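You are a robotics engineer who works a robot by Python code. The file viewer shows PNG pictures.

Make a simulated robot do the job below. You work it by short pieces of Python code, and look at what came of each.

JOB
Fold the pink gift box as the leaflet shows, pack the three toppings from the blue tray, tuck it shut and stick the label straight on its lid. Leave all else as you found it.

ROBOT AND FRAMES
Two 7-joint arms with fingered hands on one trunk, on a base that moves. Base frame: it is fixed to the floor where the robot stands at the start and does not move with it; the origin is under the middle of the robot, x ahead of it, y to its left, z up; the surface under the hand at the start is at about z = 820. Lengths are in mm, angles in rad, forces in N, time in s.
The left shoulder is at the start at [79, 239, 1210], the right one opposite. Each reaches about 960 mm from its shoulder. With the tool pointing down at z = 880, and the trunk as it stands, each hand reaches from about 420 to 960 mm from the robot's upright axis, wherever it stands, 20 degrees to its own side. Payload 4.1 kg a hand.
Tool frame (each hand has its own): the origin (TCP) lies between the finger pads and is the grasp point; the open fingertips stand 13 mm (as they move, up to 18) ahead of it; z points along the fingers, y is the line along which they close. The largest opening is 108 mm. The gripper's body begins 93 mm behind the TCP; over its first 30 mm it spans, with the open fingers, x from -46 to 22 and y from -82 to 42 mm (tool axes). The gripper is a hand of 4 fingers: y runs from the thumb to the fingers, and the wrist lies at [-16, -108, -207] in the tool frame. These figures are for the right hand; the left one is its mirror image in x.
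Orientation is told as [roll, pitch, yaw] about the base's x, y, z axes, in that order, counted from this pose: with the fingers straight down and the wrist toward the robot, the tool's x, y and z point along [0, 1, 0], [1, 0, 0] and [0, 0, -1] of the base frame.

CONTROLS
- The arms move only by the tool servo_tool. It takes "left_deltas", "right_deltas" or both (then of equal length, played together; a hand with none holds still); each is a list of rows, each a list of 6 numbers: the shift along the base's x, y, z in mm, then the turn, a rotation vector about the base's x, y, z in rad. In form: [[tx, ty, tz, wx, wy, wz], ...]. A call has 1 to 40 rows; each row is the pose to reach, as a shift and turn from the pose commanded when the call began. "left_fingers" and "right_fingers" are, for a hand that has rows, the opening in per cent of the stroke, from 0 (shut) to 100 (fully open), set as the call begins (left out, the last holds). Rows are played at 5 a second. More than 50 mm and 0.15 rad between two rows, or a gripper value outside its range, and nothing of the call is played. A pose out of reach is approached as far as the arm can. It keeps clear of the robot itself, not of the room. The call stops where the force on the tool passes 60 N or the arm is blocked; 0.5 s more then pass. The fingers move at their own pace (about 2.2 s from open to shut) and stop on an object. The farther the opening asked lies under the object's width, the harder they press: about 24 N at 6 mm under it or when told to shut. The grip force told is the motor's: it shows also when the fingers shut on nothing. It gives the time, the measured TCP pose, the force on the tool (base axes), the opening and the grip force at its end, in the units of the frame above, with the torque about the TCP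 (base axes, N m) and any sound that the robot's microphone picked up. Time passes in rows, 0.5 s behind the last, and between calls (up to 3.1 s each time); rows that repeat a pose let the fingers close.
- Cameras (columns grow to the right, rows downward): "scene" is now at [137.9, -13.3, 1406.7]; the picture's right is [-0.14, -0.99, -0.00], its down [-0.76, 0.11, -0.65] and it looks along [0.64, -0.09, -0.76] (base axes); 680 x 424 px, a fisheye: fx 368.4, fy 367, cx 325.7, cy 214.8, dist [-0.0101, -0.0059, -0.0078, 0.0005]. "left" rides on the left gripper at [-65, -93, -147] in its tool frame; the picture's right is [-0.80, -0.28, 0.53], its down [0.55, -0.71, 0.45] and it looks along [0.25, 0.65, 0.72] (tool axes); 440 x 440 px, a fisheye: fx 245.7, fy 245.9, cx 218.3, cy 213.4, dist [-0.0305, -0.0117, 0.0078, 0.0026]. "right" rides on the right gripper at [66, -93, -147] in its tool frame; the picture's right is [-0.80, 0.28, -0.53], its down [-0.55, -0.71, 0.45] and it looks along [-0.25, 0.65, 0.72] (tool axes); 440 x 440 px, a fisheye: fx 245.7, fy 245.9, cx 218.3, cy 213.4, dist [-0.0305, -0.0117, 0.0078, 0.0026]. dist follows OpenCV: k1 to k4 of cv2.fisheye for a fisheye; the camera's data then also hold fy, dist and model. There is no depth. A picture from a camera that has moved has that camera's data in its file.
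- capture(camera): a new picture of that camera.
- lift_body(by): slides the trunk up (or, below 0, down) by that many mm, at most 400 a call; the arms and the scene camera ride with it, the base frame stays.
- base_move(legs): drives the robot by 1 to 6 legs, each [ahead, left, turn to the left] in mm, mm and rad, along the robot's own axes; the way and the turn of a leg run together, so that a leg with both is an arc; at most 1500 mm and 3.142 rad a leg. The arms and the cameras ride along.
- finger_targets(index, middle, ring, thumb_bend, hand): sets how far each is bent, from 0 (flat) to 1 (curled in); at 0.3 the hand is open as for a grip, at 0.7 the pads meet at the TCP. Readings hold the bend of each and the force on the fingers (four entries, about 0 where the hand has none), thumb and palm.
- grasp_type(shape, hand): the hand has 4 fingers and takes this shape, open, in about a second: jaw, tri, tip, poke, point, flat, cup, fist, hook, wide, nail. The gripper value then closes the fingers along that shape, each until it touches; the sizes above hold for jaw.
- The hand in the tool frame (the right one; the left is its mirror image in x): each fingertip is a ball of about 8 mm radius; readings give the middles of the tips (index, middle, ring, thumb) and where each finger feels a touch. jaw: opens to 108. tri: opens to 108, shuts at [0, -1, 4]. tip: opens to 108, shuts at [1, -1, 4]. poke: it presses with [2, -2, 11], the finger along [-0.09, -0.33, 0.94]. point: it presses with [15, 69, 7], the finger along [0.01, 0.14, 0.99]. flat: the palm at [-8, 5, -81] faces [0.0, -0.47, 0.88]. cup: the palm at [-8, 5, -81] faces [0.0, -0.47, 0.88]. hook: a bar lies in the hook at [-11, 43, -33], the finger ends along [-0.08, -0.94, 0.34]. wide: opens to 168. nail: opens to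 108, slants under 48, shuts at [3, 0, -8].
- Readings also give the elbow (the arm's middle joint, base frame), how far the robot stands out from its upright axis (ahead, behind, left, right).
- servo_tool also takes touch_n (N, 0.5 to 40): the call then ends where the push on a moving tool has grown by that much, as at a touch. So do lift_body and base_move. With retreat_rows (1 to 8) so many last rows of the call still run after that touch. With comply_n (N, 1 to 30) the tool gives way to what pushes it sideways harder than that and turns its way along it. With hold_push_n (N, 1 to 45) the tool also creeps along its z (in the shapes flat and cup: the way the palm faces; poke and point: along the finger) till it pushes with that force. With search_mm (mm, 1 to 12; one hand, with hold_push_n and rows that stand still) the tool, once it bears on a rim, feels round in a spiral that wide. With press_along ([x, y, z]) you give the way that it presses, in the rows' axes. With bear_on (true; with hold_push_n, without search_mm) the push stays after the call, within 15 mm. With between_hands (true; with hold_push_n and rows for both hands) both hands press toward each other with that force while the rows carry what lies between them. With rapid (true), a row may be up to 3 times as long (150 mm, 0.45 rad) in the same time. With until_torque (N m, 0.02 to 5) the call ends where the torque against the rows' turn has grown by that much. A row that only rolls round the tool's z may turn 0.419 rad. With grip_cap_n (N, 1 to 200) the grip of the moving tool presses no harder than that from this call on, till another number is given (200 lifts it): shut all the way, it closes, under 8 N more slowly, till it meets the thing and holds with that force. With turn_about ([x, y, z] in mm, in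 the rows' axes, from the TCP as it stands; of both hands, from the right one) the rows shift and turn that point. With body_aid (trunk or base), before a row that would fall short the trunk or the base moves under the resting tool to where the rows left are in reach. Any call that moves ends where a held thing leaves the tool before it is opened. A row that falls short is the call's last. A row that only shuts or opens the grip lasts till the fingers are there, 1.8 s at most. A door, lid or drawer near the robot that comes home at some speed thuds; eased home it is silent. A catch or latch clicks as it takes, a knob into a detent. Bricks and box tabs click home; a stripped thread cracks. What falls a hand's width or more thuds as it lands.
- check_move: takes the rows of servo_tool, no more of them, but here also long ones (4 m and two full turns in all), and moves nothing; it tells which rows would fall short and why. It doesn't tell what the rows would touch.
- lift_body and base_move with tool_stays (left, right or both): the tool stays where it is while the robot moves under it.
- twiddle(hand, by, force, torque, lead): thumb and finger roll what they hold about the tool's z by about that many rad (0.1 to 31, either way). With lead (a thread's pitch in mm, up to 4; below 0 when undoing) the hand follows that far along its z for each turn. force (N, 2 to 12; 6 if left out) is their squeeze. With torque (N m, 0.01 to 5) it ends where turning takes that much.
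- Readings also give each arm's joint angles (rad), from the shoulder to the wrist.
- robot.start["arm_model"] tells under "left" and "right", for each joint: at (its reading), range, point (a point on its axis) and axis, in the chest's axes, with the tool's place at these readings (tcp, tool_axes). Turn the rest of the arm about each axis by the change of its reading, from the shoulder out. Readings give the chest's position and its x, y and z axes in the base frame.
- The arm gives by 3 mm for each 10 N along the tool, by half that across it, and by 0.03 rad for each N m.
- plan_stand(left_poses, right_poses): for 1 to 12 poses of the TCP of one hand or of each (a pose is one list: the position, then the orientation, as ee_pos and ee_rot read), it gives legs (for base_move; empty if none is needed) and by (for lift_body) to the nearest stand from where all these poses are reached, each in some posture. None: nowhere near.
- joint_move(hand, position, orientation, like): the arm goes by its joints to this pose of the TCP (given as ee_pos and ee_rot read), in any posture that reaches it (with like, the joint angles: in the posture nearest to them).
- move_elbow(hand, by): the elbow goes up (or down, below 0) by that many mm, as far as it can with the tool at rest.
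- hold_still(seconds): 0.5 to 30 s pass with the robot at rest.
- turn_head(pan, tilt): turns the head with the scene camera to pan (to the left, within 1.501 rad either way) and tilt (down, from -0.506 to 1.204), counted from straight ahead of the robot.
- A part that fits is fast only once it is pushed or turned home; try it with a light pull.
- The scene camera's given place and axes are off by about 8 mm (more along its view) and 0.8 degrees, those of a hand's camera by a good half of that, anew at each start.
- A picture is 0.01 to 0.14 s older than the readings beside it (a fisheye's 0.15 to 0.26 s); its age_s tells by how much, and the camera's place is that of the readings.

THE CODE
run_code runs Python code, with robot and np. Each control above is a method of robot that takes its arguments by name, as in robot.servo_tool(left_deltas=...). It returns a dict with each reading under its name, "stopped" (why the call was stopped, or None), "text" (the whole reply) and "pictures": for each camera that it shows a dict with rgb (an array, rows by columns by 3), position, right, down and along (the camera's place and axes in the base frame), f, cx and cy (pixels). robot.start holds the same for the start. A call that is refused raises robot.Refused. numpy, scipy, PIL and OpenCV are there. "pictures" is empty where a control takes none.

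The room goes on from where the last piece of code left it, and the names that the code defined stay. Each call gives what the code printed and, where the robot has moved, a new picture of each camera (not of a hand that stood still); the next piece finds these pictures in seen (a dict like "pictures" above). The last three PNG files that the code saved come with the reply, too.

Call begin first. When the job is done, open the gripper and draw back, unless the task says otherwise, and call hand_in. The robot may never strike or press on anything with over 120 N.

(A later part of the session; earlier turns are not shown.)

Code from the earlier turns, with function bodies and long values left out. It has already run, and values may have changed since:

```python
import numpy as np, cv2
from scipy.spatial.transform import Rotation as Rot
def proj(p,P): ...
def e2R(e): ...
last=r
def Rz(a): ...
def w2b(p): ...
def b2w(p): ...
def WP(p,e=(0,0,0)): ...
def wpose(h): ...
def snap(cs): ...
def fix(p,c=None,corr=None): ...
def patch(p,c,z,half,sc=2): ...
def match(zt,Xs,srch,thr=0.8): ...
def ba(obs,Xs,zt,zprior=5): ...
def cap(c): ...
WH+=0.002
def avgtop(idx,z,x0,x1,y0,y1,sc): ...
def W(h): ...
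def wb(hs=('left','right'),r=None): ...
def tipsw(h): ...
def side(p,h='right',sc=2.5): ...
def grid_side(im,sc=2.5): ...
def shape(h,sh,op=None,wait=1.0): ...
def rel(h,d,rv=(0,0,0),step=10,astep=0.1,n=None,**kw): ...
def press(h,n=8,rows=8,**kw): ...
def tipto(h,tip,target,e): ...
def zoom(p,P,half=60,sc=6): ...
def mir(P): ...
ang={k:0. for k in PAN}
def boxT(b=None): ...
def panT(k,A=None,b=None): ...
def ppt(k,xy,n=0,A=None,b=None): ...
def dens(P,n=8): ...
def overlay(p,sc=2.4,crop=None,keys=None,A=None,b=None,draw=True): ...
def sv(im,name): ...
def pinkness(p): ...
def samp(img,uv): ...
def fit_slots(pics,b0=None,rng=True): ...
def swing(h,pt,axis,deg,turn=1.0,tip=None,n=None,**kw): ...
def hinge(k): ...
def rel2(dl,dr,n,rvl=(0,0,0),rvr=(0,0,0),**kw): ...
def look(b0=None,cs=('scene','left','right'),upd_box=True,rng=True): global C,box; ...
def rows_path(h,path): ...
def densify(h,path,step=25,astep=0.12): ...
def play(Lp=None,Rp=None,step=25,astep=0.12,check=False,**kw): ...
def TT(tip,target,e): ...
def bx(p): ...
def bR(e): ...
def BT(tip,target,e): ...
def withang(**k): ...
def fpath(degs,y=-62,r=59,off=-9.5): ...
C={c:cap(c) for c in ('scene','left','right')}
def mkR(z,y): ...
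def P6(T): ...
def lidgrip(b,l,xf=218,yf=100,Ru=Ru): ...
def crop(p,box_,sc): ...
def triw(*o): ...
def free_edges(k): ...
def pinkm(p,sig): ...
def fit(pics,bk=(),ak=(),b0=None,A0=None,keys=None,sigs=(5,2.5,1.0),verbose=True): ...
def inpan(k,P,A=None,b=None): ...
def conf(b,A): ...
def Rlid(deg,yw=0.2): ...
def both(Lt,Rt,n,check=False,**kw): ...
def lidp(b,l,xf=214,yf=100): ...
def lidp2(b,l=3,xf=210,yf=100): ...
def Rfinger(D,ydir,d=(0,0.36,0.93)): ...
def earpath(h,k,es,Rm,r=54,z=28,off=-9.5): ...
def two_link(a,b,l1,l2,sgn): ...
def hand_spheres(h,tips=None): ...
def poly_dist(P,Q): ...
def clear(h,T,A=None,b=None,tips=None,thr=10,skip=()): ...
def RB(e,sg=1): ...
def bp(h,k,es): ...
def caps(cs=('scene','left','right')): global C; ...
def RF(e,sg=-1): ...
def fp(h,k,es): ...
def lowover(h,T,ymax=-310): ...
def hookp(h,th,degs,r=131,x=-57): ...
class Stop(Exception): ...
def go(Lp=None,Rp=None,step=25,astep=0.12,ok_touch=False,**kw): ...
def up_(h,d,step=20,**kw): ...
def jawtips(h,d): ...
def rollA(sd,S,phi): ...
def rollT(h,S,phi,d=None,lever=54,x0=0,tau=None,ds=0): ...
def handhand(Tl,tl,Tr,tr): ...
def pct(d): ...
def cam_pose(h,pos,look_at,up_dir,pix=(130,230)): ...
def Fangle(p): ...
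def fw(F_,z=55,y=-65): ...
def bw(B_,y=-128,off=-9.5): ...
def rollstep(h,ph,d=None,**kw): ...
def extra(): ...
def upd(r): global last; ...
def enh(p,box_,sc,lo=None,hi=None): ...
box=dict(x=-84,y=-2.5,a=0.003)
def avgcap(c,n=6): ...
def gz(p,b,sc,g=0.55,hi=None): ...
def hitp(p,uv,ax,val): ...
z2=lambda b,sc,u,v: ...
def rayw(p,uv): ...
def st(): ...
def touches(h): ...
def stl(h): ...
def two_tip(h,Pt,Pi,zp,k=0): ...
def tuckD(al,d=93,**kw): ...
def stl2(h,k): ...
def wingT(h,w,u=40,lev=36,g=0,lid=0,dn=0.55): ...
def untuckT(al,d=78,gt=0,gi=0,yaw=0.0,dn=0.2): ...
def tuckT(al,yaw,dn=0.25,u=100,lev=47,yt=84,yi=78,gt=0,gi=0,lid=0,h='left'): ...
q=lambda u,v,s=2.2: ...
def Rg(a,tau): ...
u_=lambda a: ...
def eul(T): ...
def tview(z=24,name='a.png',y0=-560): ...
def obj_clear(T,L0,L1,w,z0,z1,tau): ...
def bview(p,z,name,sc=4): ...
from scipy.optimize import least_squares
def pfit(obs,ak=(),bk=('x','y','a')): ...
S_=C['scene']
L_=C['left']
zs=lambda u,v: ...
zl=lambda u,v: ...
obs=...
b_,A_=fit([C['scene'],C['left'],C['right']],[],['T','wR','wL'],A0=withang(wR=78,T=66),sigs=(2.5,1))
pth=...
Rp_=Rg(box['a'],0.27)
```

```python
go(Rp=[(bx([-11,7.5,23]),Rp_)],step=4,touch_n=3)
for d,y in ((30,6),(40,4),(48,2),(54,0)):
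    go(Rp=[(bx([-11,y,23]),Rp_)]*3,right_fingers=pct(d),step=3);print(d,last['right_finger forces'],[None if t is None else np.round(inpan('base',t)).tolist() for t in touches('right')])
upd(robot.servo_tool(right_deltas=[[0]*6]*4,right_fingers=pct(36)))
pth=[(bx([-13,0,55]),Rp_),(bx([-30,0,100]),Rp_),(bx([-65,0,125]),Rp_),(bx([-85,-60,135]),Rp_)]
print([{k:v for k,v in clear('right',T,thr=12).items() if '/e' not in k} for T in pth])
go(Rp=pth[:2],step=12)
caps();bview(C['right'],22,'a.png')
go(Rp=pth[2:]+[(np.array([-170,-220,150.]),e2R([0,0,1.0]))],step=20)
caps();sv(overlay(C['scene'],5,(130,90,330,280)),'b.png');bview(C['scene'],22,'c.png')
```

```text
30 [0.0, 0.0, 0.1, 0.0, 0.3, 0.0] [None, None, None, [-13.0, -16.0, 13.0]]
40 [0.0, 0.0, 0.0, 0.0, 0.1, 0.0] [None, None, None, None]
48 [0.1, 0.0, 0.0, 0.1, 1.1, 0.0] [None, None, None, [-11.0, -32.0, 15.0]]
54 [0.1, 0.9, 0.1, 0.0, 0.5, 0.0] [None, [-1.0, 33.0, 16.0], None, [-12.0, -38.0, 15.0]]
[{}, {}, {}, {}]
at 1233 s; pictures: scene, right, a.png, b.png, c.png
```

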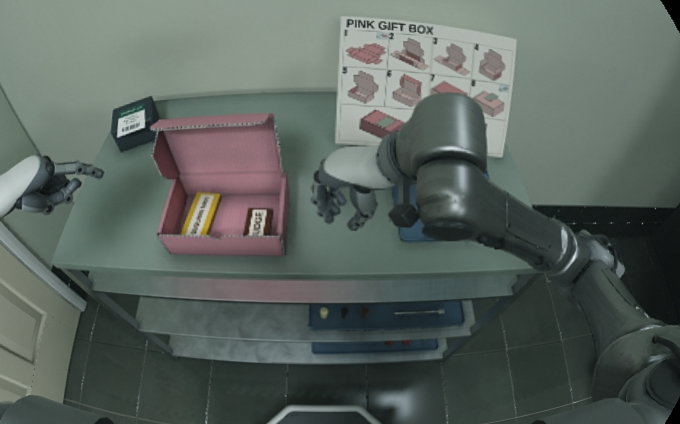

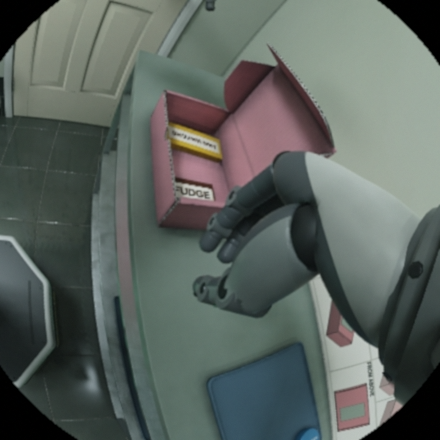

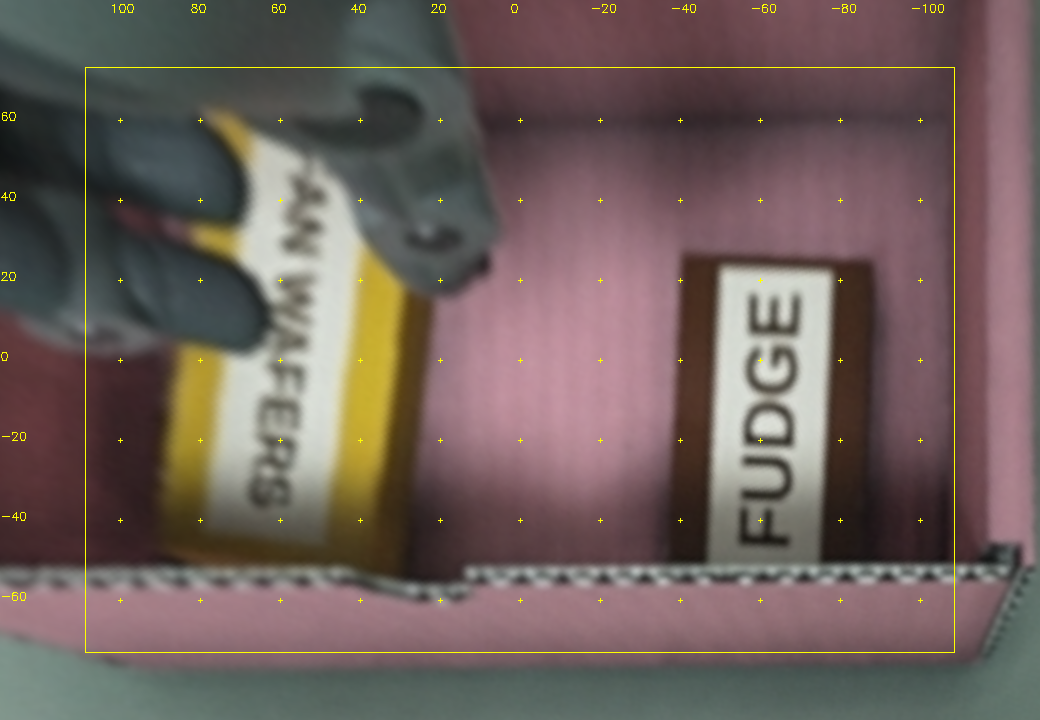

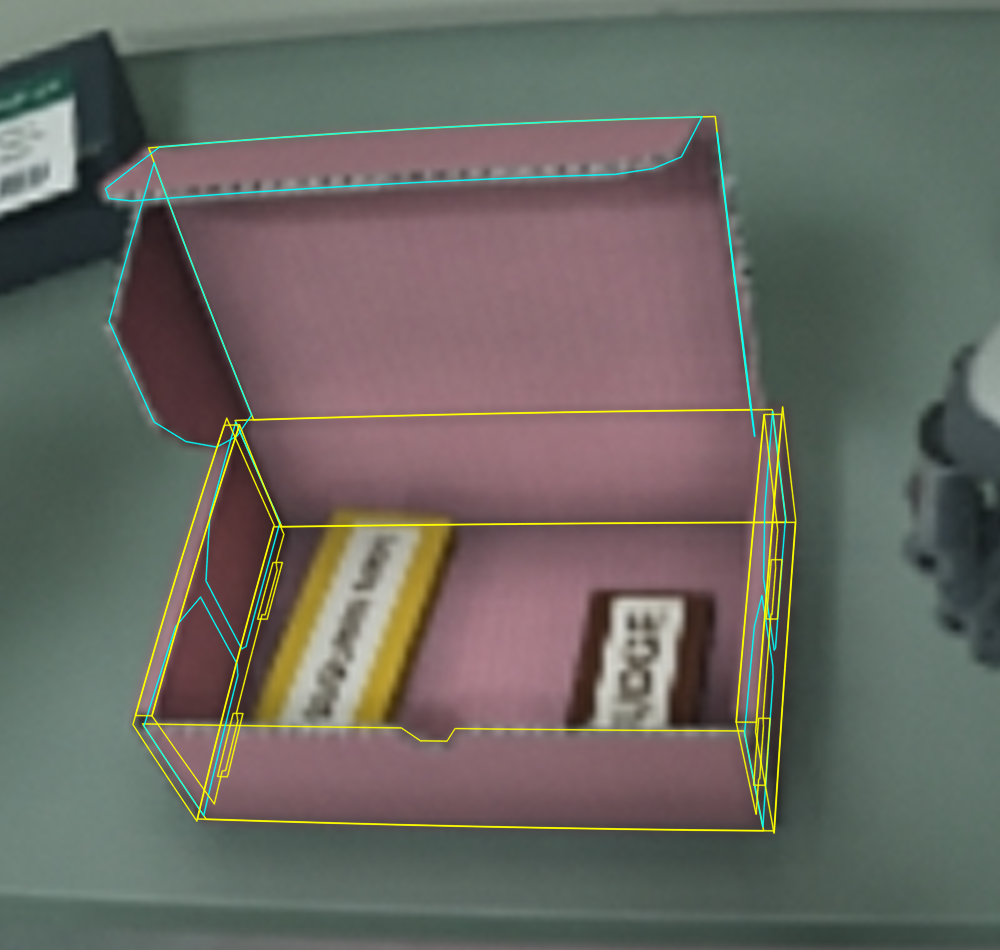

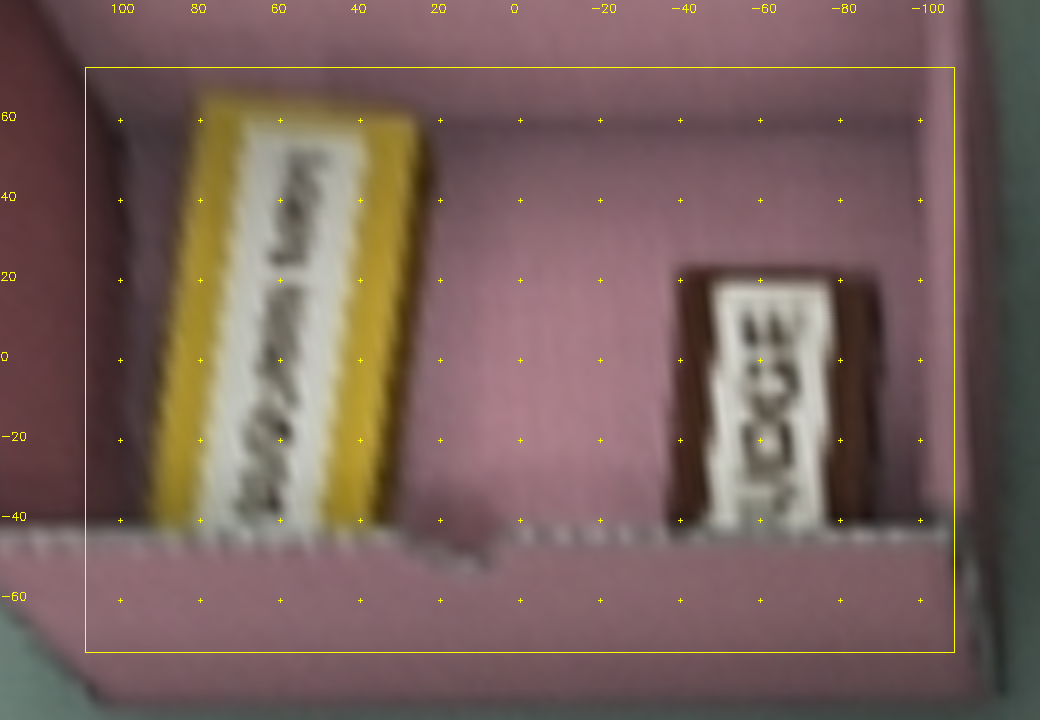

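```python
shape('right','tri',pct(80));print(last['right_fingertips'])
P4=np.array([31,-540,19.]);R4=e2R([0,0,0.5])
pth=[(P4+[-80,120,110],R4),(P4+[0,0,60],R4),(P4+[0,0,26],R4)]
print(play(Rp=pth+[(P4,R4)],step=50,astep=0.15,check=True)[:200])
go(Rp=pth,step=25,grip_cap_n=12);upd(robot.hold_still(seconds=0.5))
tview(z=22,y0=-620);print(np.round(tipsw('right'),1))
```

```text
[[8.4, 40.2, 5.1], [-8.6, 40.0, 3.5], [-27.7, -7.6, -58.7], [-3.7, -40.0, 3.1]]
every row is in reach
[[  61.2 -514.2   39.7]
 [  67.8 -530.2   41.7]
 [  36.5 -568.7  103.5]
 [  -3.4 -563.2   41.7]]
at 1242 s; pictures: scene, right, a.png
```

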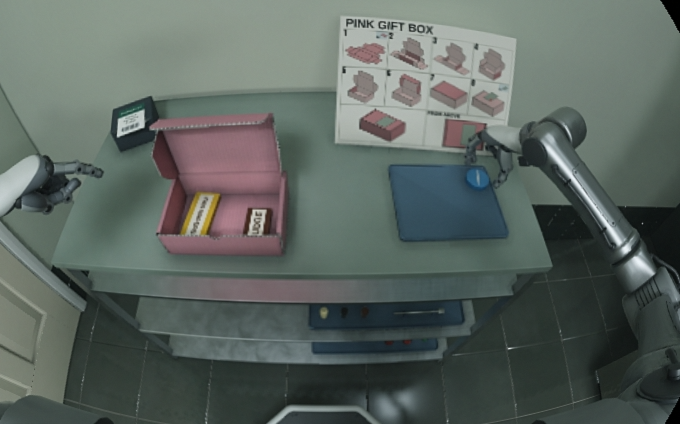

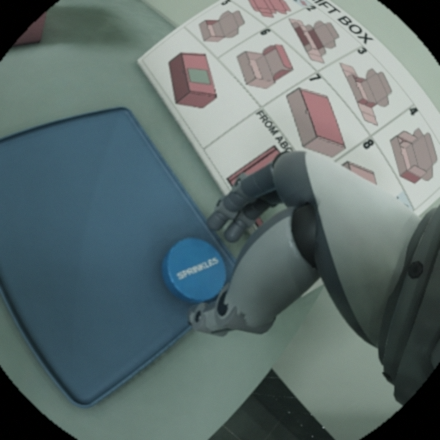

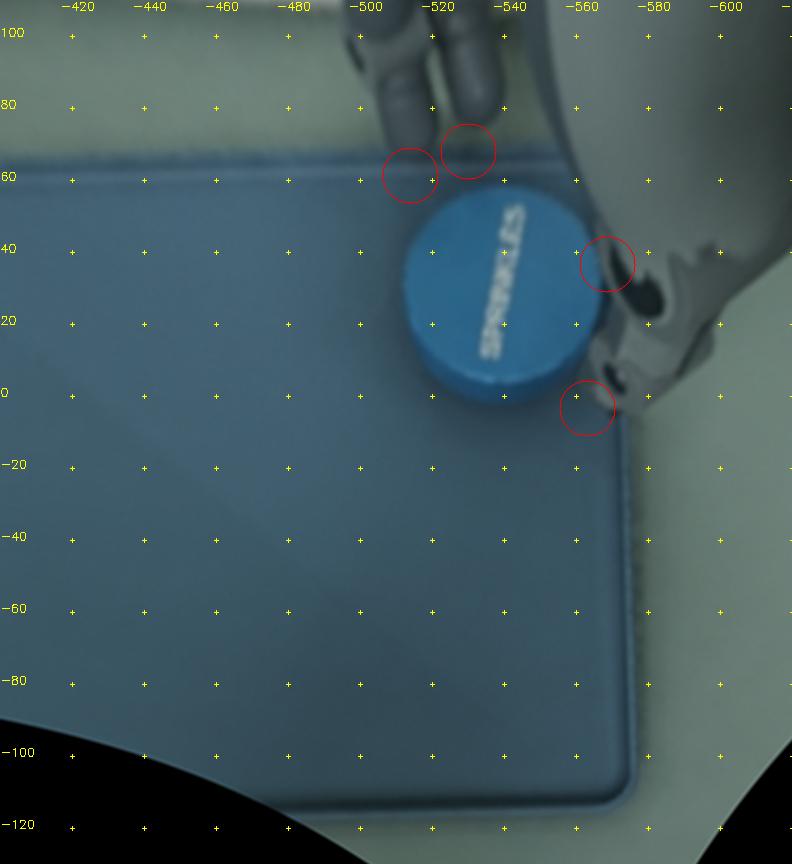

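```python
rel('right',[1,1,0])
rel('right',[0,0,-27],step=2.5,touch_n=2.5);print(np.round(tipsw('right'),1),touches('right'))
if tipsw('right')[0][2]<19:
    rel('right',[0,0,0.6])
    upd(robot.servo_tool(right_deltas=[[0]*6]*7,right_fingers=25,grip_cap_n=12));wb(('right',));print(touches('right'))
    Gz=wpose('right')[0][2]
    rel('right',[0,0,30],step=6);upd(robot.hold_still(seconds=0.8));print(last['right_mean force'],last['right_finger forces'])
    tview(z=52,y0=-620);print(wpose('right')[0])
```

```text
[[  63.6 -513.8   12.8]
 [  70.2 -529.8   14.8]
 [  38.9 -568.4   76.6]
 [  -1.  -562.8   14.8]] [None, array([  78.4, -529.6,    9. ]), None, None]
r [  32.5 -540.5   17.6] [0.    0.    0.499] F [ 0.6 -0.8 -0.1] w 48.0 ff [5.9, 5.2, 0.0, 0.0, 11.1, 0.0]
  t 1247.5 stopped None ["right joints allow a turn about the tool's z of: [3.665, -2.967]"]
[array([  52. , -520.5,   13.1]), array([  58. , -534.5,   13.4]), None, array([   9.5, -554.3,   15. ])]
[-0.02, 0.13, -0.32] [6.0, 6.0, 0.1, 0.1, 11.1, 0.0]
[  31.97039507 -541.13182264   47.9       ]
at 1250 s; pictures: scene, right, a.png
```

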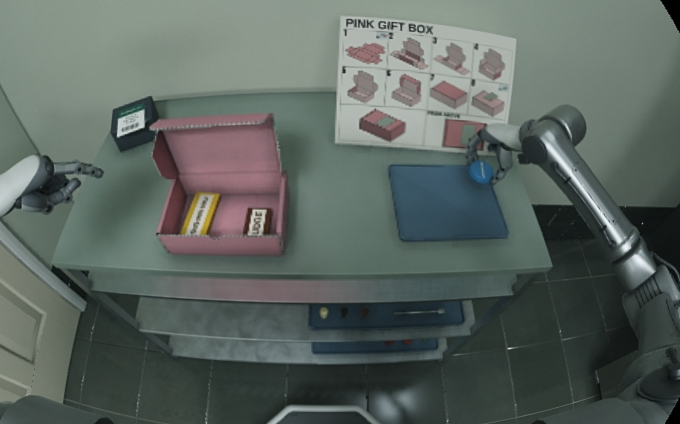

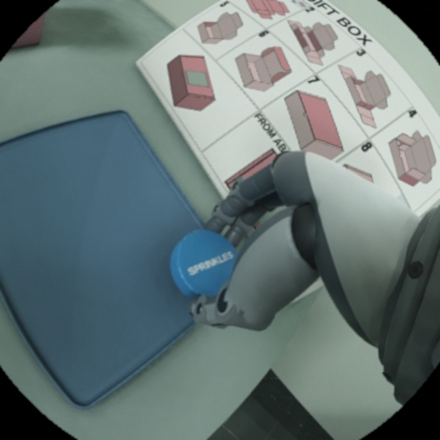

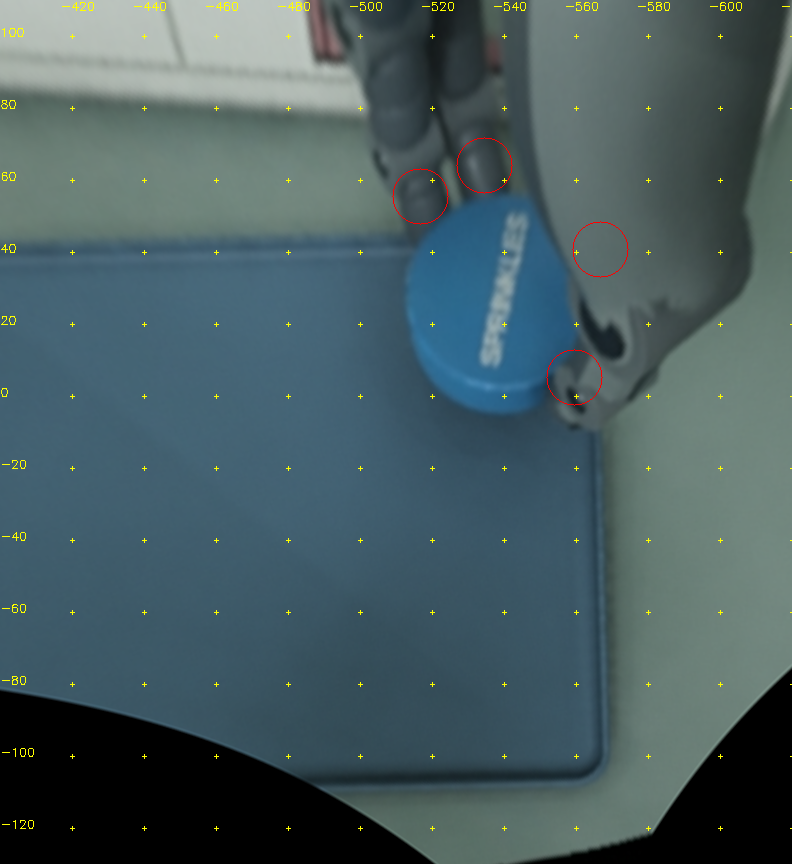

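```python
Rt=bR([0,0,0.25])
pth=[(bx(P),Rt) for P in [(-85,-190,118),(-80,-80,115),(-60,-4,110),(-10,-4,102),(-2,-4,85),(0,-4,55),(0,-4,26)]]
tp=np.array(last['right_fingertips'],float);tp[:2,1]+=6;tp[3,1]-=6
cl=[{k:v for k,v in clear('right',T,tips=tp,thr=9).items() if '/e' not in k} for T in pth];print(cl)
print(play(Rp=pth,step=50,astep=0.15,check=True)[:200])
if min([min(c.values(),default=9) for c in cl])>=2:
    go(Rp=[(np.array([-30,-480,115.]),e2R([0,0,0.4]))]+pth[:4],step=20)
    go(Rp=pth[4:6],step=10,touch_n=3);caps();bview(C['right'],22,'a.png')
    go(Rp=pth[6:],step=4,touch_n=2.5)
    rel('right',[0,0,-13],step=1.5,touch_n=2.5);wb(('right',))
```

```text
[{}, {}, {}, {}, {}, {}, {}]
every row is in reach
  >> stopped in row 8 (right hand) the force on the tool changed by as much as was asked; the commanded pose now lies on the row's line, as far along as the tool got
r [-79.2  -4.3  16.5] [ 0.001 -0.001  0.25 ] F [ 0.1 -1.   0.8] w 47.3 ff [6.1, 6.2, 0.0, 0.0, 10.9, 0.0]
  t 1265.1 stopped stopped in row 8 (right hand): the force on the tool changed by as much as was asked; the commanded pose now lies on the row's line, as far along as the tool got ["right joints allow a turn about the tool's z of: [1.571, -1.222]", "stopped in row 8 (right hand): the force on the tool changed by as much as was asked; the commanded pose now lies on the row's line, as far along as the tool got"]
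at 1265 s; pictures: scene, right, a.png
```

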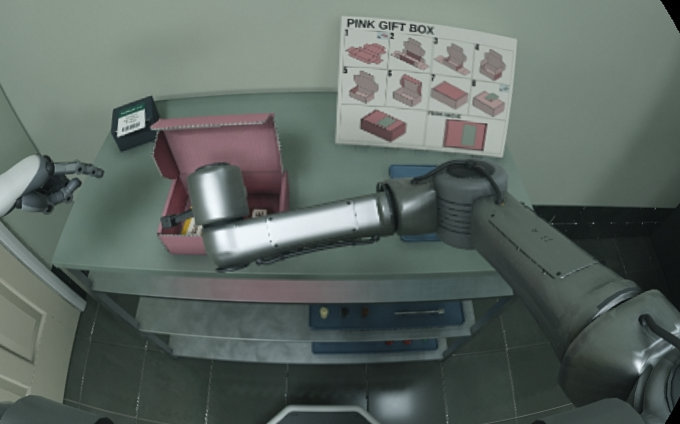

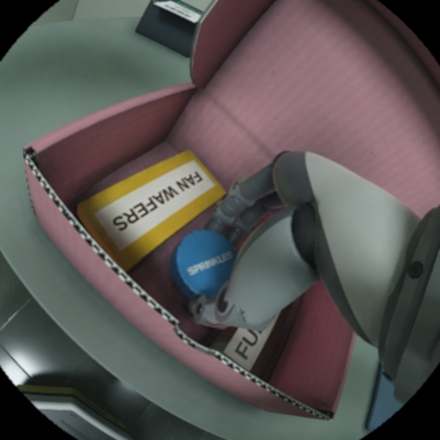

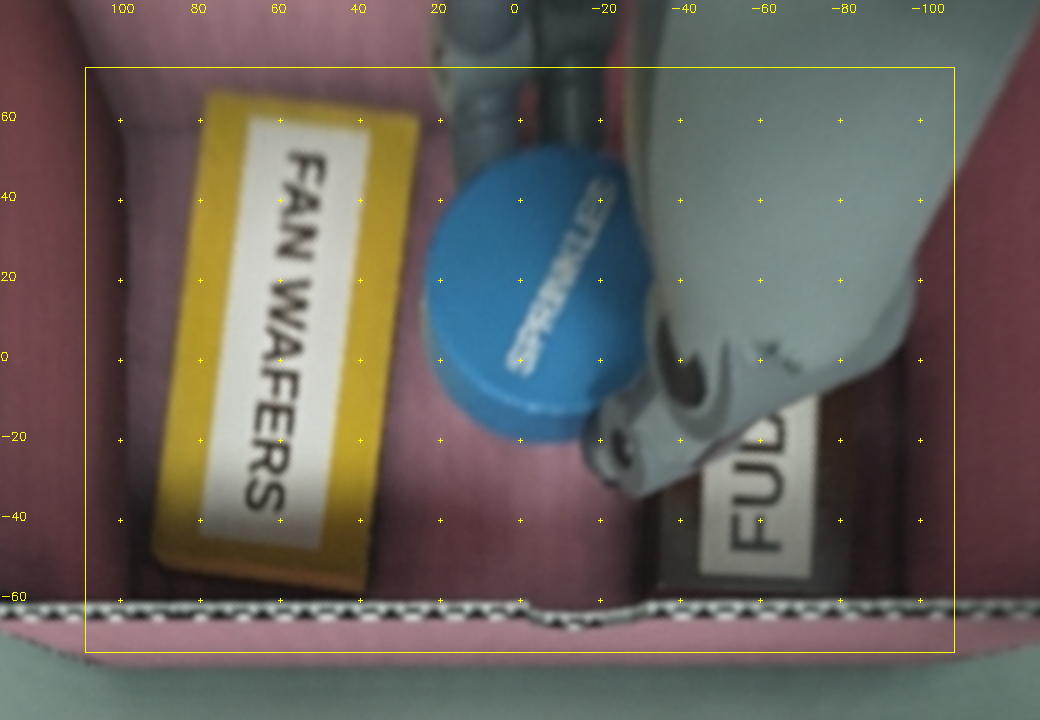

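```python
upd(robot.servo_tool(right_deltas=[[0]*6]*4,right_fingers=pct(76),grip_cap_n=12));wb(('right',))
go(Rp=[(bx(P),Rt) for P in [(0,-4,50),(-3,-4,85),(-12,-4,102),(-70,-4,120)]],step=12)
caps();bview(C['right'],22,'a.png')
go(Rp=[(bx([-100,-100,130]),Rt),(np.array([-200,-420,170.]),e2R([0,0,0.6]))],Lp=[(np.array([-215,130,200.]),e2R([0,-0.3,-0.5]))],step=25,grip_cap_n=200)
upd(robot.base_move(legs=[[-50,195,0]]));wb();print(b2w(np.r_[last['robot x, y, heading'][:2],820]),last['robot x, y, heading'])
caps();sv(overlay(C['scene'],5,(230,60,430,250)),'b.png')
```

```text
r [-79.2  -4.3  16.4] [0.001 0.001 0.25 ] F [-0.1  0.  -0.5] w 61.0 ff [0.0, 0.4, 0.1, 0.1, 0.0, 0.1]
  t 1266.9 stopped None ["right joints allow a turn about the tool's z of: [1.571, -1.222]"]
l [-201.3  183.   216.7] [-0.003 -0.296 -0.503] F [-0.1 -0.6  0.4] w 0.4 ff [0.0, 0.1, 0.1, 0.1, 0.0, 0.0]
r [-156.6  -28.6  122.9] [ 0.002 -0.005  0.254] F [ 0.1 -0.5 -0.8] w 60.3 ff [0.0, 0.0, 0.0, 0.1, 0.0, 0.1]
  t 1272.0 stopped None ['left hand out of reach, approached as far as the arm can: row 1 (row 1: joint 1, 4 at its end (1 is at the shoulder); short by 10.0 mm and 0.0 rad)', "left joints allow a turn about the tool's z of: [0.0, 0.0]", "right joints allow a turn about the tool's z of: [1.222, -2.443]"]
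Traceback (most recent call last):
  File "code162", line 5, in <module>
    go(Rp=[(bx([-100,-100,130]),Rt),(np.array([-200,-420,170.]),e2R([0,0,0.6]))],Lp=[(np.array([-215,130,200.]),e2R([0,-0.3,-0.5]))],step=25,grip_cap_n=200)
    ~~^^^^^^^^^^^^^^^^^^^^^^^^^^^^^^^^^^^^^^^^^^^^^^^^^^^^^^^^^^^^^^^^^^^^^^^^^^^^^^^^^^^^^^^^^^^^^^^^^^^^^^^^^^^^^^^^^^^^^^^^^^^^^^^^^^^^^^^^^^^^^^^^^^^^^^
  File "code69", line 27, in go
    if e>8: wb(); raise Stop(f'{h} off by {e:.1f}')
                  ^^^^^^^^^^^^^^^^^^^^^^^^^^^^^^^^^
Stop: left off by 57.2
at 1272 s; pictures: scene, right, left, a.png
```

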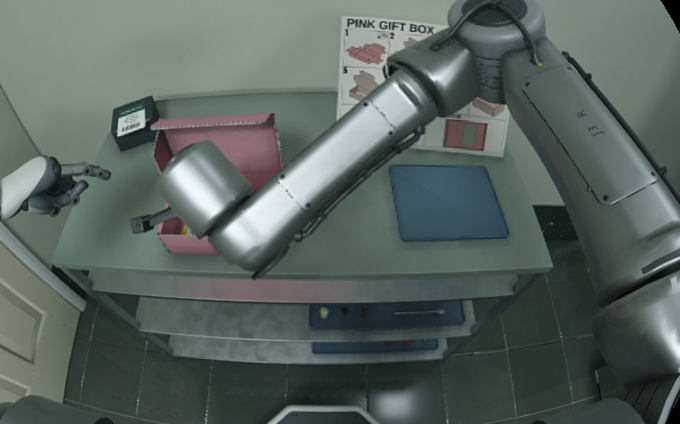

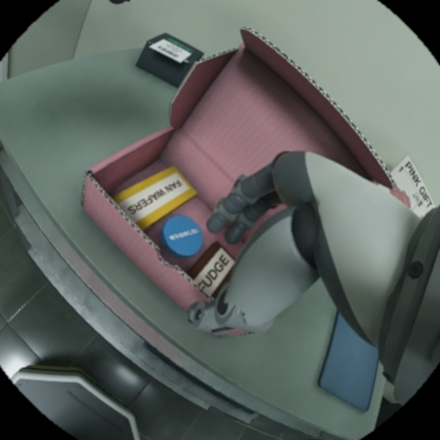

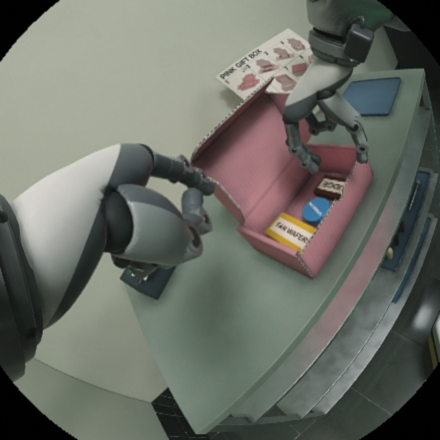

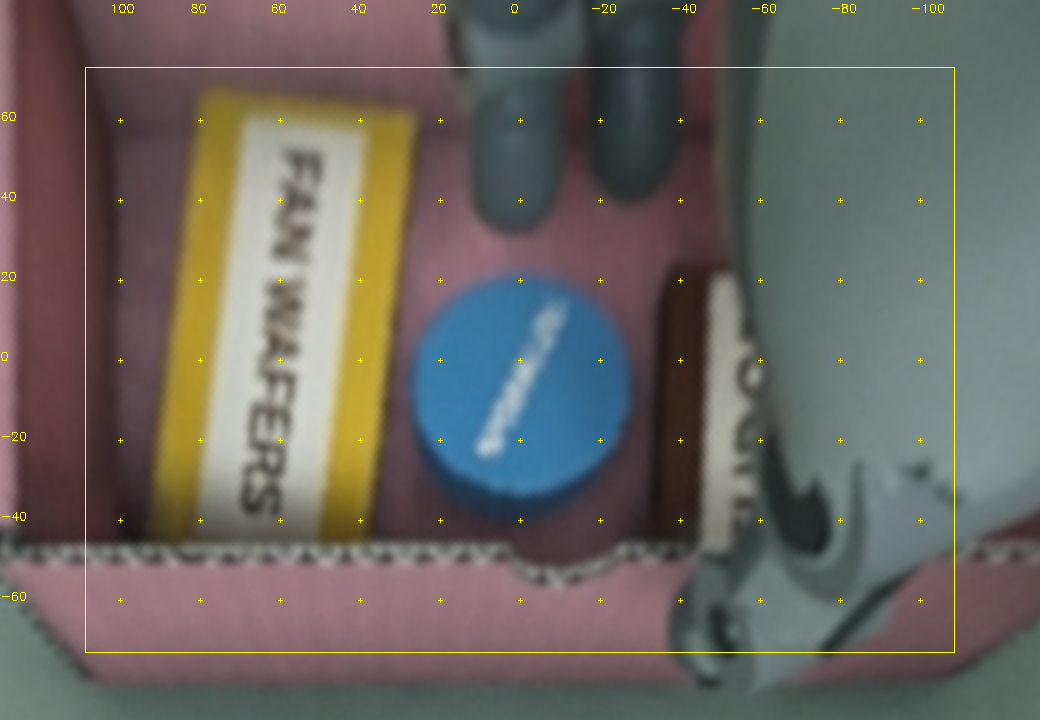

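```python
print(b2w(last['right_elbow']),last['right_joint angles'])
go(Rp=[(bx([-95,-100,135]),Rt),(np.array([-150,-420,170.]),e2R([0,0,0.6]))],step=25,grip_cap_n=200)
print(b2w(last['right_elbow']),b2w(last['left_elbow']),last['stands out'])
upd(robot.base_move(legs=[[-60,195,0]]));wb();print(b2w(np.r_[last['robot x, y, heading'][:2],820]),last['robot x, y, heading'])
caps();sv(overlay(C['scene'],5,(230,60,430,250)),'b.png')
```

```text
[-156.94589532 -380.18259081  442.1       ] [1.667, 0.286, -1.728, 2.112, 0.782, -1.417, 2.103]
[-370.00383602 -727.32786862  581.        ] [-638.4220635   420.17083079  476.5       ] [549.0, 289.0, 684.0, 623.0]
l [-262.   381.   214.3] [-0.005 -0.298 -0.5  ] F [-0.2  0.7 -0.2] w 0.4 ff [0.0, 0.0, 0.0, 0.0, 0.0, 0.0]
r [-209.6 -223.2  171. ] [-0.008 -0.001  0.604] F [-1.2  0.2 -0.1] w 60.3 ff [0.0, 0.0, 0.1, 0.0, 0.0, 0.0]
  t 1278.1 stopped None []
[-689.47527678    3.28891776    0.        ] [82.5, -446.0, 0.375]
at 1279 s; pictures: scene, right, left, b.png
```

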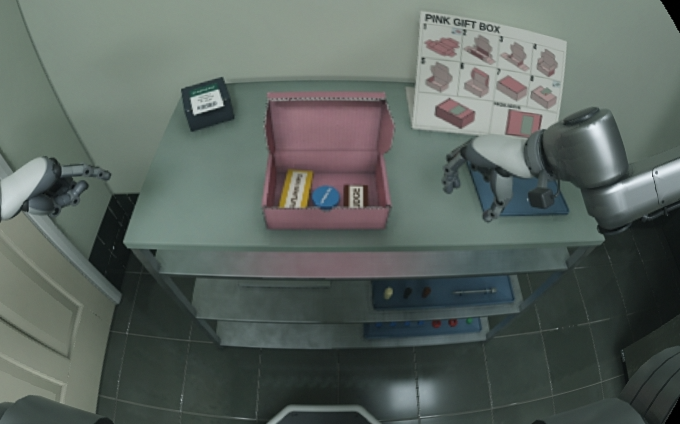

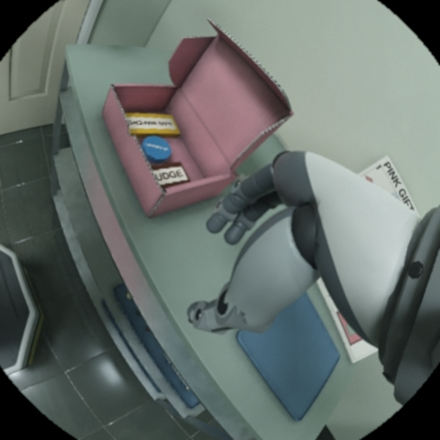

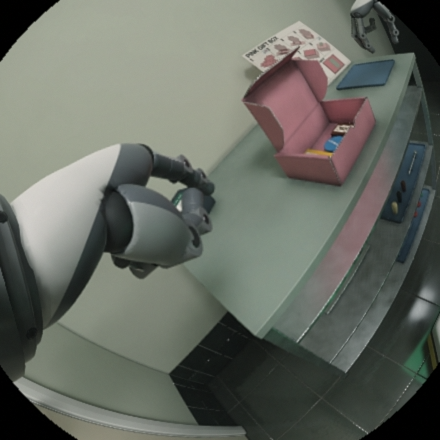

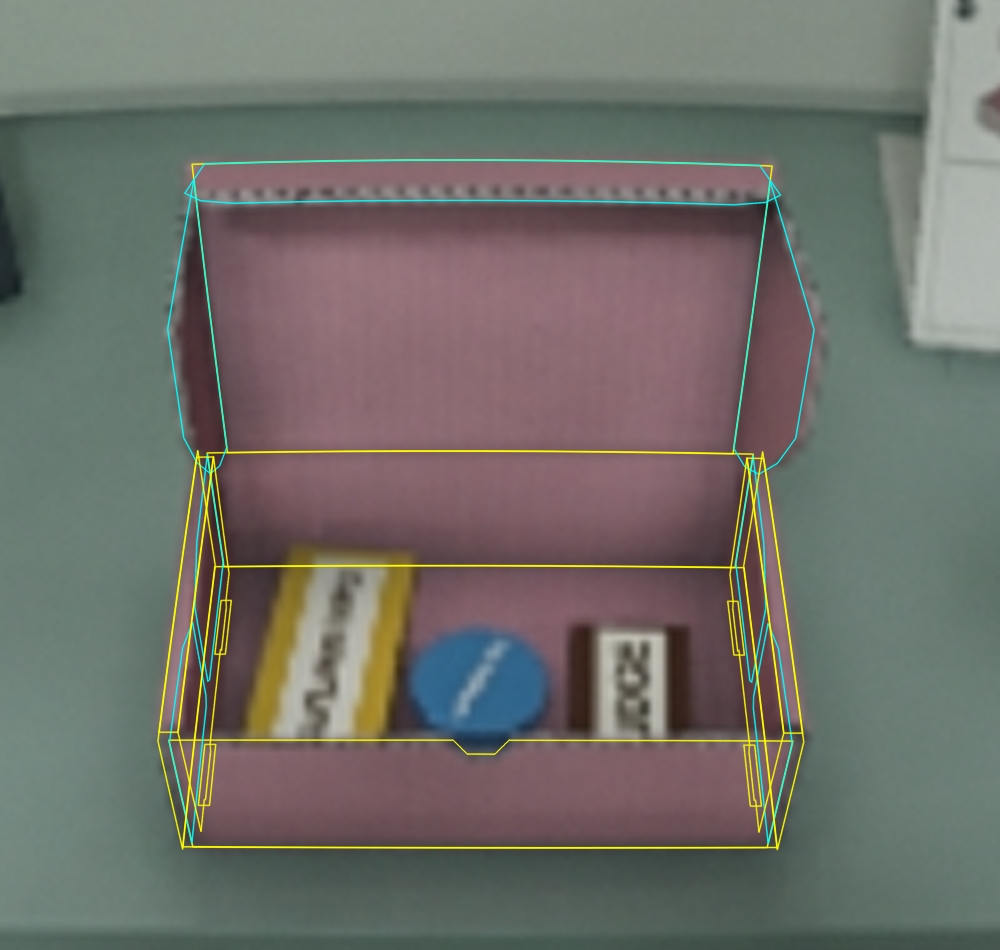

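```python
ang.update(wR=77,wL=88,T=66,lid=-1)
def Rc(t): return Rz(box['a'])@mkR([0,-np.sin(t),-np.cos(t)],[1,0,0])
st_=[(np.array([-150,330,190.]),Rc(0.5)),(np.array([-85,250,150.]),Rc(0.85))]
print(play(Lp=st_+[(bx([0,95,35]),Rc(0.85))],step=50,astep=0.15,check=True)[:300])
go(Lp=st_,step=25)
shape('left','wide',100);W100=np.array(last['left_fingertips']);print(W100,last['left_grip_width'])
upd(robot.servo_tool(left_deltas=[[0]*6]*6,left_fingers=89));W89=np.array(last['left_fingertips']);print(W89,last['left_grip_width'])
upd(robot.servo_tool(left_deltas=[[0]*6]*6,left_fingers=100));wb();print(b2w(last['left_elbow']),last['left_joint angles'])
```

```text
left hand would fall short: row 6, 7, 8, 9, 10, 11, 12 (row 6: joint 1 at its end (1 is at the shoulder); short by 34.0 mm and 0.105 rad; another posture of the arm reaches the last pose; with body_aid the robot looks for a place from which the rows are in reach)
l [-148.9  327.3  188.7] [-0.506  0.003  0.004] F [-0.2  0.3  0.3] w 0.4 ff [0.1, 0.1, 0.0, 0.1, 0.0, 0.0]
r [-211.2 -225.8  170.1] [-0.006 -0.001  0.604] F [ 0.   0.1 -0.2] w 60.3 ff [0.1, 0.0, 0.1, 0.0, 0.0, 0.0]
  t 1280.4 stopped None ['left hand out of reach, approached as far as the arm can: row 7 (row 7: joint 1 at its end (1 is at the shoulder); short by 20.0 mm and 0.07 rad)', "left joints allow a turn about the tool's z of: [0.0, -0.698]"]
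Traceback (most recent call last):
  File "code164", line 6, in <module>
    go(Lp=st_,step=25)
    ~~^^^^^^^^^^^^^^^^
  File "code69", line 27, in go
    if e>8: wb(); raise Stop(f'{h} off by {e:.1f}')
                  ^^^^^^^^^^^^^^^^^^^^^^^^^^^^^^^^^
Stop: left off by 107.5
at 1280 s; pictures: scene, left
```

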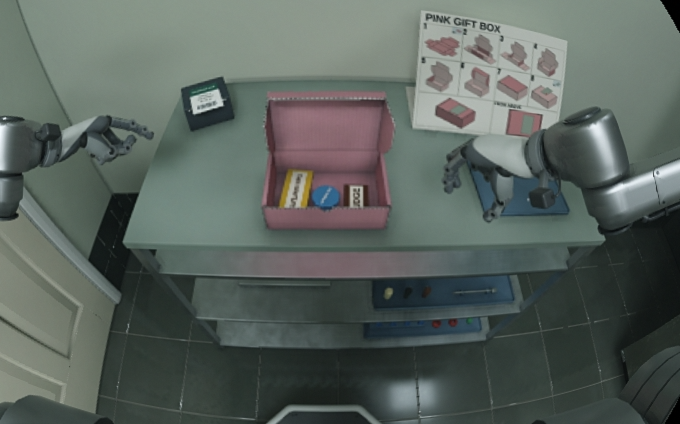

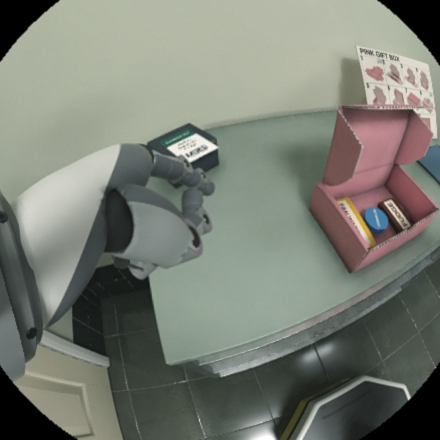

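```python
am=robot.start['arm_model']
print(am['left'].keys() if isinstance(am['left'],dict) else type(am['left']))
print(am['left'])
print(b2w(last['left_elbow']),last['left_joint angles'],last['stands out'])
print(b2w(last['right_elbow']),last['right_joint angles'])
```

```text
dict_keys(['at', 'range', 'point', 'axis', 'slides', 'tcp', 'tool_axes'])
{'at': [0.44698, 0.1693, -0.47351, 2.24851, -0.00017, -2.00469, 0.61715], 'range': [[-1.15192, 2.96706], [-0.40143, 2.56563], [-2.56563, 2.56563], [0.03491, 2.51327], [-2.86234, 2.86234], [-2.00713, 2.00713], [-3.00197, 3.00197]], 'point': [[66.1, 166.9, 0.3], [75.5, 239.9, 2.3], [125.0, 255.8, -100.1], [265.1, 275.3, -329.9], [326.4, 212.3, -263.3], [431.3, 147.8, -64.7], [464.6, 147.8, -108.4]], 'axis': [[0.0009, -0.9557, -0.2945], [0.9004, -0.1273, 0.416], [-0.4314, -0.1387, 0.8914], [-0.4603, -0.816, -0.3497], [-0.3339, 0.5241, -0.7835], [-0.4601, -0.816, -0.3498], [-0.606, 0.0007, 0.7954]], 'slides': [False, False, False, False, False, False, False], 'tcp': [540.6, 131.4, -271.0], 'tool_axes': [[-0.0002, 1.0, -0.0011], [1.0, 0.0002, 0.0053], [0.0053, -0.0011, -1.0]]}
[-517.99203209  577.37664345  543.1       ] [-1.159, 2.145, 0.597, 2.126, 0.37, -0.079, 2.065] [615.0, 289.0, 659.0, 623.0]
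[-427.7702426  -537.74861799  581.2       ] [2.019, 1.436, -2.578, 2.48, 0.244, -0.466, 1.566]
at 1280 s; pictures: none, as the robot has not moved
```

```python
caps(('scene',))
for uv in [(122,300),(60,345),(5,385)]: print(np.round(hitp(C['scene'],uv,2,-820)))
upd(robot.move_elbow(hand='left',by=-260));print(b2w(last['left_elbow']),last['left_joint angles'],extra())
upd(robot.move_elbow(hand='right',by=-260));print(b2w(last['right_elbow']),last['right_joint angles'],extra(),last['stands out'])
```

```text
[ -13.  922. -820.]
[-283. 1231. -820.]
[-579. 1585. -820.]
[-517.99203209  577.37664345  543.1       ] [-1.161, 2.145, 0.599, 2.126, 0.37, -0.08, 2.065] []
[-436.06078379 -556.51446267  554.3       ] [1.85, 1.496, -2.354, 2.515, 0.41, -0.548, 1.377] [] [615.0, 289.0, 660.0, 640.0]
at 1282 s; pictures: scene
```

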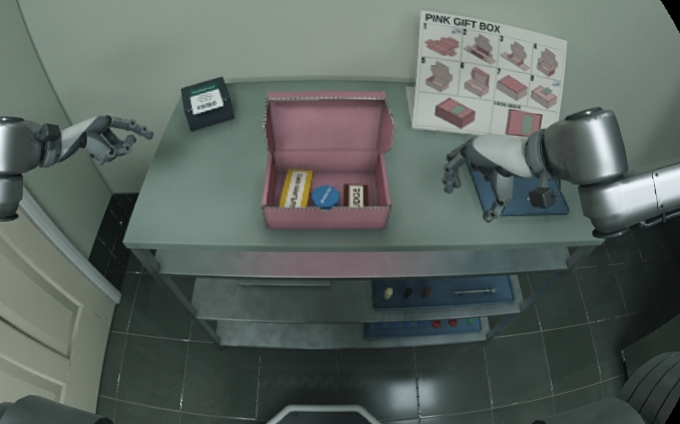

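```python
def FK(h,qq,chest=None):
    m=am[h];T=np.eye(4);pts=[]
    for i in range(7):
        p=np.array(m['point'][i]);ax=np.array(m['axis'][i]);ax/=np.linalg.norm(ax)
        pts.append(T[:3,:3]@p+T[:3,3])
        Rm=Rot.from_rotvec(ax*(qq[i]-m['at'][i])).as_matrix();M=np.eye(4);M[:3,:3]=Rm;M[:3,3]=p-Rm@p;T=T@M
    tcp=T[:3,:3]@np.array(m['tcp'])+T[:3,3];Rt_=T[:3,:3]@np.array(m['tool_axes']).T
    Cx=np.array(last['chest axes']).T;c0=np.array(last['chest position'])
    return b2w(Cx@tcp+c0),Rz(-WH)@Cx@Rt_,b2w(np.array(pts)@Cx.T+c0)
for h in ('left','right'):
    p,Rm,pts=FK(h,last[h+'_joint angles']);print(np.round(p-wpose(h)[0],1),np.round(Rot.from_matrix(Rm@wpose(h)[1].T).as_rotvec(),3),np.round(pts[3]))
def IK(h,T,q0,w=0.3):
    rg=np.array(am[h]['range'])
    def f(qq):
        p,Rm,_=FK(h,qq);return np.r_[p-T[0],200*Rot.from_matrix(Rm@T[1].T).as_rotvec(),w*(qq-q0)]
    o=least_squares(f,np.clip(q0,rg[:,0]+.02,rg[:,1]-.02),bounds=(rg[:,0]+.01,rg[:,1]-.01));return o.x,np.linalg.norm(o.fun[:6])
def preview(h,q1,n=8):
    q0=np.array(last[h+'_joint angles'])
    for s in np.linspace(0,1,n+1):
        p,Rm,pts=FK(h,q0+(q1-q0)*s);print('  tcp',np.round(p),'elbow',np.round(pts[3]),'wrist',np.round(pts[5]))
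for T in [(np.array([-85,260,170.]),Rc(0.85)),(bx([0,95,35]),Rc(0.85))]:
  for q0 in ([0.45,0.4,-0.47,2.0,0,-1.5,0.6],[1.0,0.7,-1.2,1.7,0.9,-0.4,0.7],[0.2,0.8,0,1.8,1.5,-1,0]):
    qq,e=IK('left',T,np.array(q0));print(np.round(qq,2),round(e,1),np.round(FK('left',qq)[2][3]))
```

```text
[-3.5  1.1  3.5] [-0.002 -0.003 -0.001] [-516.  580.  543.]
[-2.2  1.4  2.4] [-0.001 -0.005  0.001] [-437. -552.  554.]
[ 0.33  0.38  0.24  2.09  1.02 -1.56  0.67] 0.0 [-458.  383.   79.]
[ 0.65  1.43 -0.96  2.12  1.15 -0.3   1.3 ] 0.0 [-477.  603.  374.]
[ 0.26  0.73 -0.01  2.1   1.16 -1.19  0.85] 0.0 [-491.  491.  135.]
[ 0.21  0.18 -0.18  1.96  0.65 -1.17  0.68] 0.0 [-505.  300.   38.]
[ 0.39  0.74 -0.76  1.96  0.59 -0.66  1.33] 0.0 [-454.  473.  138.]
[ 0.21  0.22 -0.22  1.96  0.66 -1.14  0.71] 0.0 [-504.  314.   40.]
at 1282 s; pictures: none, as the robot has not moved
```

```python
TLs=(np.array([-120,320,240.]),Rc(0.7));qL,e=IK('left',TLs,np.array([0.4,0.8,-0.4,2.0,0.9,-1.0,1.0]));print(np.round(qL,2),e);preview('left',qL)
TRs=(np.array([-130,-300,230.]),bR([0,-0.3,0.9]));qR,e=IK('right',TRs,np.array([0.77,0.6,-0.6,1.8,1.0,-1.3,-0.3]));print(np.round(qR,2),e);preview('right',qR)
```

```text
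[ 0.24  1.1   0.03  2.2   1.35 -1.14  0.93] 0.0004325439721678909
  tcp [-152.  329.  192.] elbow [-516.  580.  543.] wrist [-261.  443.  364.]
  tcp [-126.  395.  237.] elbow [-562.  596.  537.] wrist [-273.  479.  399.]
  tcp [-118.  452.  269.] elbow [-600.  610.  513.] wrist [-288.  510.  420.]
  tcp [-121.  492.  282.] elbow [-627.  620.  475.] wrist [-300.  533.  427.]
  tcp [-125.  509.  278.] elbow [-639.  626.  428.] wrist [-306.  546.  422.]
  tcp [-126.  499.  263.] elbow [-633.  627.  375.] wrist [-301.  548.  410.]
  tcp [-123.  461.  246.] elbow [-610.  620.  323.] wrist [-285.  536.  397.]
  tcp [-118.  399.  237.] elbow [-570.  604.  277.] wrist [-259.  508.  388.]
  tcp [-120.  320.  240.] elbow [-518.  580.  242.] wrist [-229.  465.  388.]
[ 0.33  0.88  0.14  2.2   1.43 -1.39 -0.18] 0.0004966011870130746
  tcp [-213. -224.  172.] elbow [-437. -552.  554.] wrist [-294. -298.  379.]
  tcp [-179. -197.  178.] elbow [-404. -544.  526.] wrist [-267. -267.  383.]
  tcp [-153. -166.  187.] elbow [-379. -538.  488.] wrist [-246. -239.  389.]
  tcp [-134. -141.  200.] elbow [-363. -533.  442.] wrist [-228. -221.  399.]
  tcp [-120. -131.  216.] elbow [-359. -530.  391.] wrist [-213. -221.  411.]
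  tcp [-110. -140.  231.] elbow [-368. -529.  337.] wrist [-200. -242.  421.]
  tcp [-105. -172.  240.] elbow [-392. -528.  283.] wrist [-192. -287.  425.]
  tcp [-110. -227.  241.] elbow [-429. -527.  232.] wrist [-195. -355.  417.]
  tcp [-130. -300.  230.] elbow [-480. -524.  187.] wrist [-219. -439.  396.]
at 1282 s; pictures: none, as the robot has not moved
```

```python
def jm(h,T,qq):
    e=eul(T);upd(robot.joint_move(hand=h,position=e[:3],orientation=e[3:],like=[float(x) for x in qq]));print(h,np.round(wpose(h)[0]),last[h+'_joint angles'],np.round(b2w(last[h+'_elbow'])),extra())
jm('left',TLs,qL)
go(Rp=[(np.array([-200,-340,230.]),e2R([0,0,0.7]))],step=25)
TRs=(np.array([-170,-400,250.]),bR([0,-0.3,0.9]));qR,e=IK('right',TRs,np.array([0.5,0.8,-0.2,2.0,1.2,-1.3,-0.3]));print(np.round(qR,2),e);preview('right',qR)
q0=np.array(last['right_joint angles']);ym=max(FK('right',q0+(qR-q0)*s)[0][1] for s in np.linspace(0,1,11))
if ym<-215: jm('right',TRs,qR)
```

```text
left [-119.  321.  239.] [0.223, 1.196, -0.012, 2.204, 1.389, -1.037, 0.956] [-526.  593.  272.] []
[ 0.2   0.96  0.42  2.12  1.66 -1.5  -0.35] 0.0004226299535972549
  tcp [-203. -338.  231.] elbow [-557. -592.  541.] wrist [-277. -420.  438.]
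  tcp [-177. -320.  241.] elbow [-513. -584.  541.] wrist [-245. -386.  456.]
  tcp [-156. -290.  249.] elbow [-472. -578.  522.] wrist [-219. -351.  465.]
  tcp [-141. -257.  256.] elbow [-438. -573.  487.] wrist [-201. -324.  471.]
  tcp [-132. -234.  264.] elbow [-419. -570.  437.] wrist [-190. -316.  476.]
  tcp [-127. -232.  274.] elbow [-416. -568.  378.] wrist [-185. -333.  477.]
  tcp [-126. -259.  279.] elbow [-433. -566.  316.] wrist [-189. -379.  470.]
  tcp [-137. -317.  272.] elbow [-471. -562.  255.] wrist [-210. -451.  450.]
  tcp [-170. -400.  250.] elbow [-529. -553.  202.] wrist [-259. -539.  416.]
right [-170. -402.  251.] [-0.047, 1.555, 0.209, 2.089, 2.068, -0.862, -0.532] [-593. -619.  394.] []
at 1292 s; pictures: scene, right, left
```

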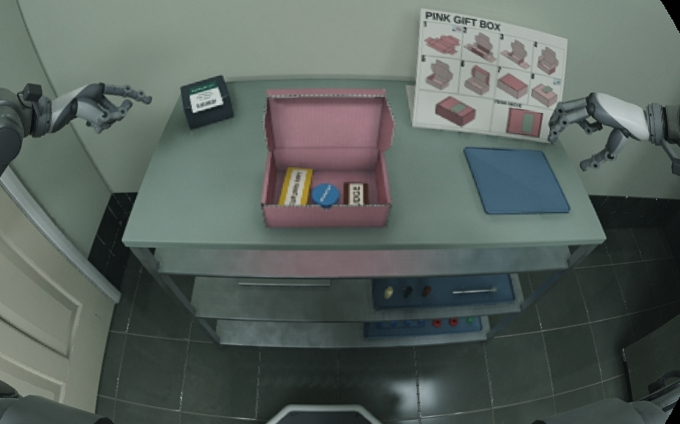

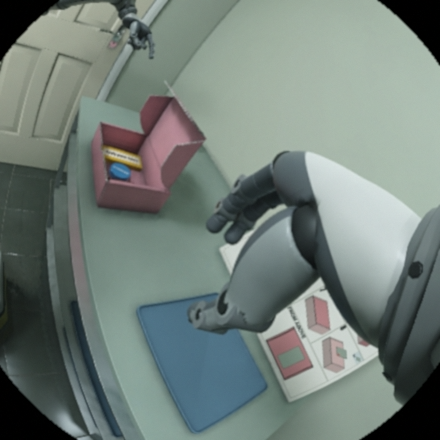

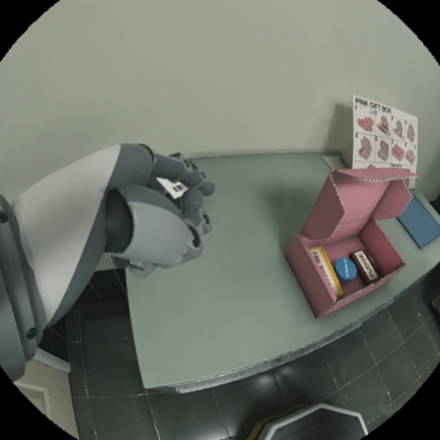

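```python
go(Lp=[(np.array([-85,250,150.]),Rc(0.85))],step=25)
shape('left','wide',100);W100=np.array(last['left_fingertips']);print(W100,last['left_grip_width'])
upd(robot.servo_tool(left_deltas=[[0]*6]*6,left_fingers=88));W89=np.array(last['left_fingertips']);print(W89,last['left_grip_width'])
upd(robot.servo_tool(left_deltas=[[0]*6]*6,left_fingers=100))
shape('right','point',wait=1.0)
print(b2w(last['left_elbow']),last['left_joint angles'])
caps();sv(overlay(C['left'],2.2),'a.png')
```

```text
[[ -9.3  90.6 -19.3]
 [  9.8  92.3 -18.8]
 [ 26.3  92.5 -23.4]
 [  9.8 -89.7 -15.5]] 165.7
[[ -7.7  80.8 -10.5]
 [  9.7  81.1  -8.8]
 [ 27.   82.2 -13.2]
 [ 10.2 -83.2  -8.2]] 147.9
[-502.765444    545.75021439  183.7       ] [0.257, 0.949, -0.218, 2.114, 1.19, -0.908, 0.96]
at 1304 s; pictures: scene, right, left, a.png
```

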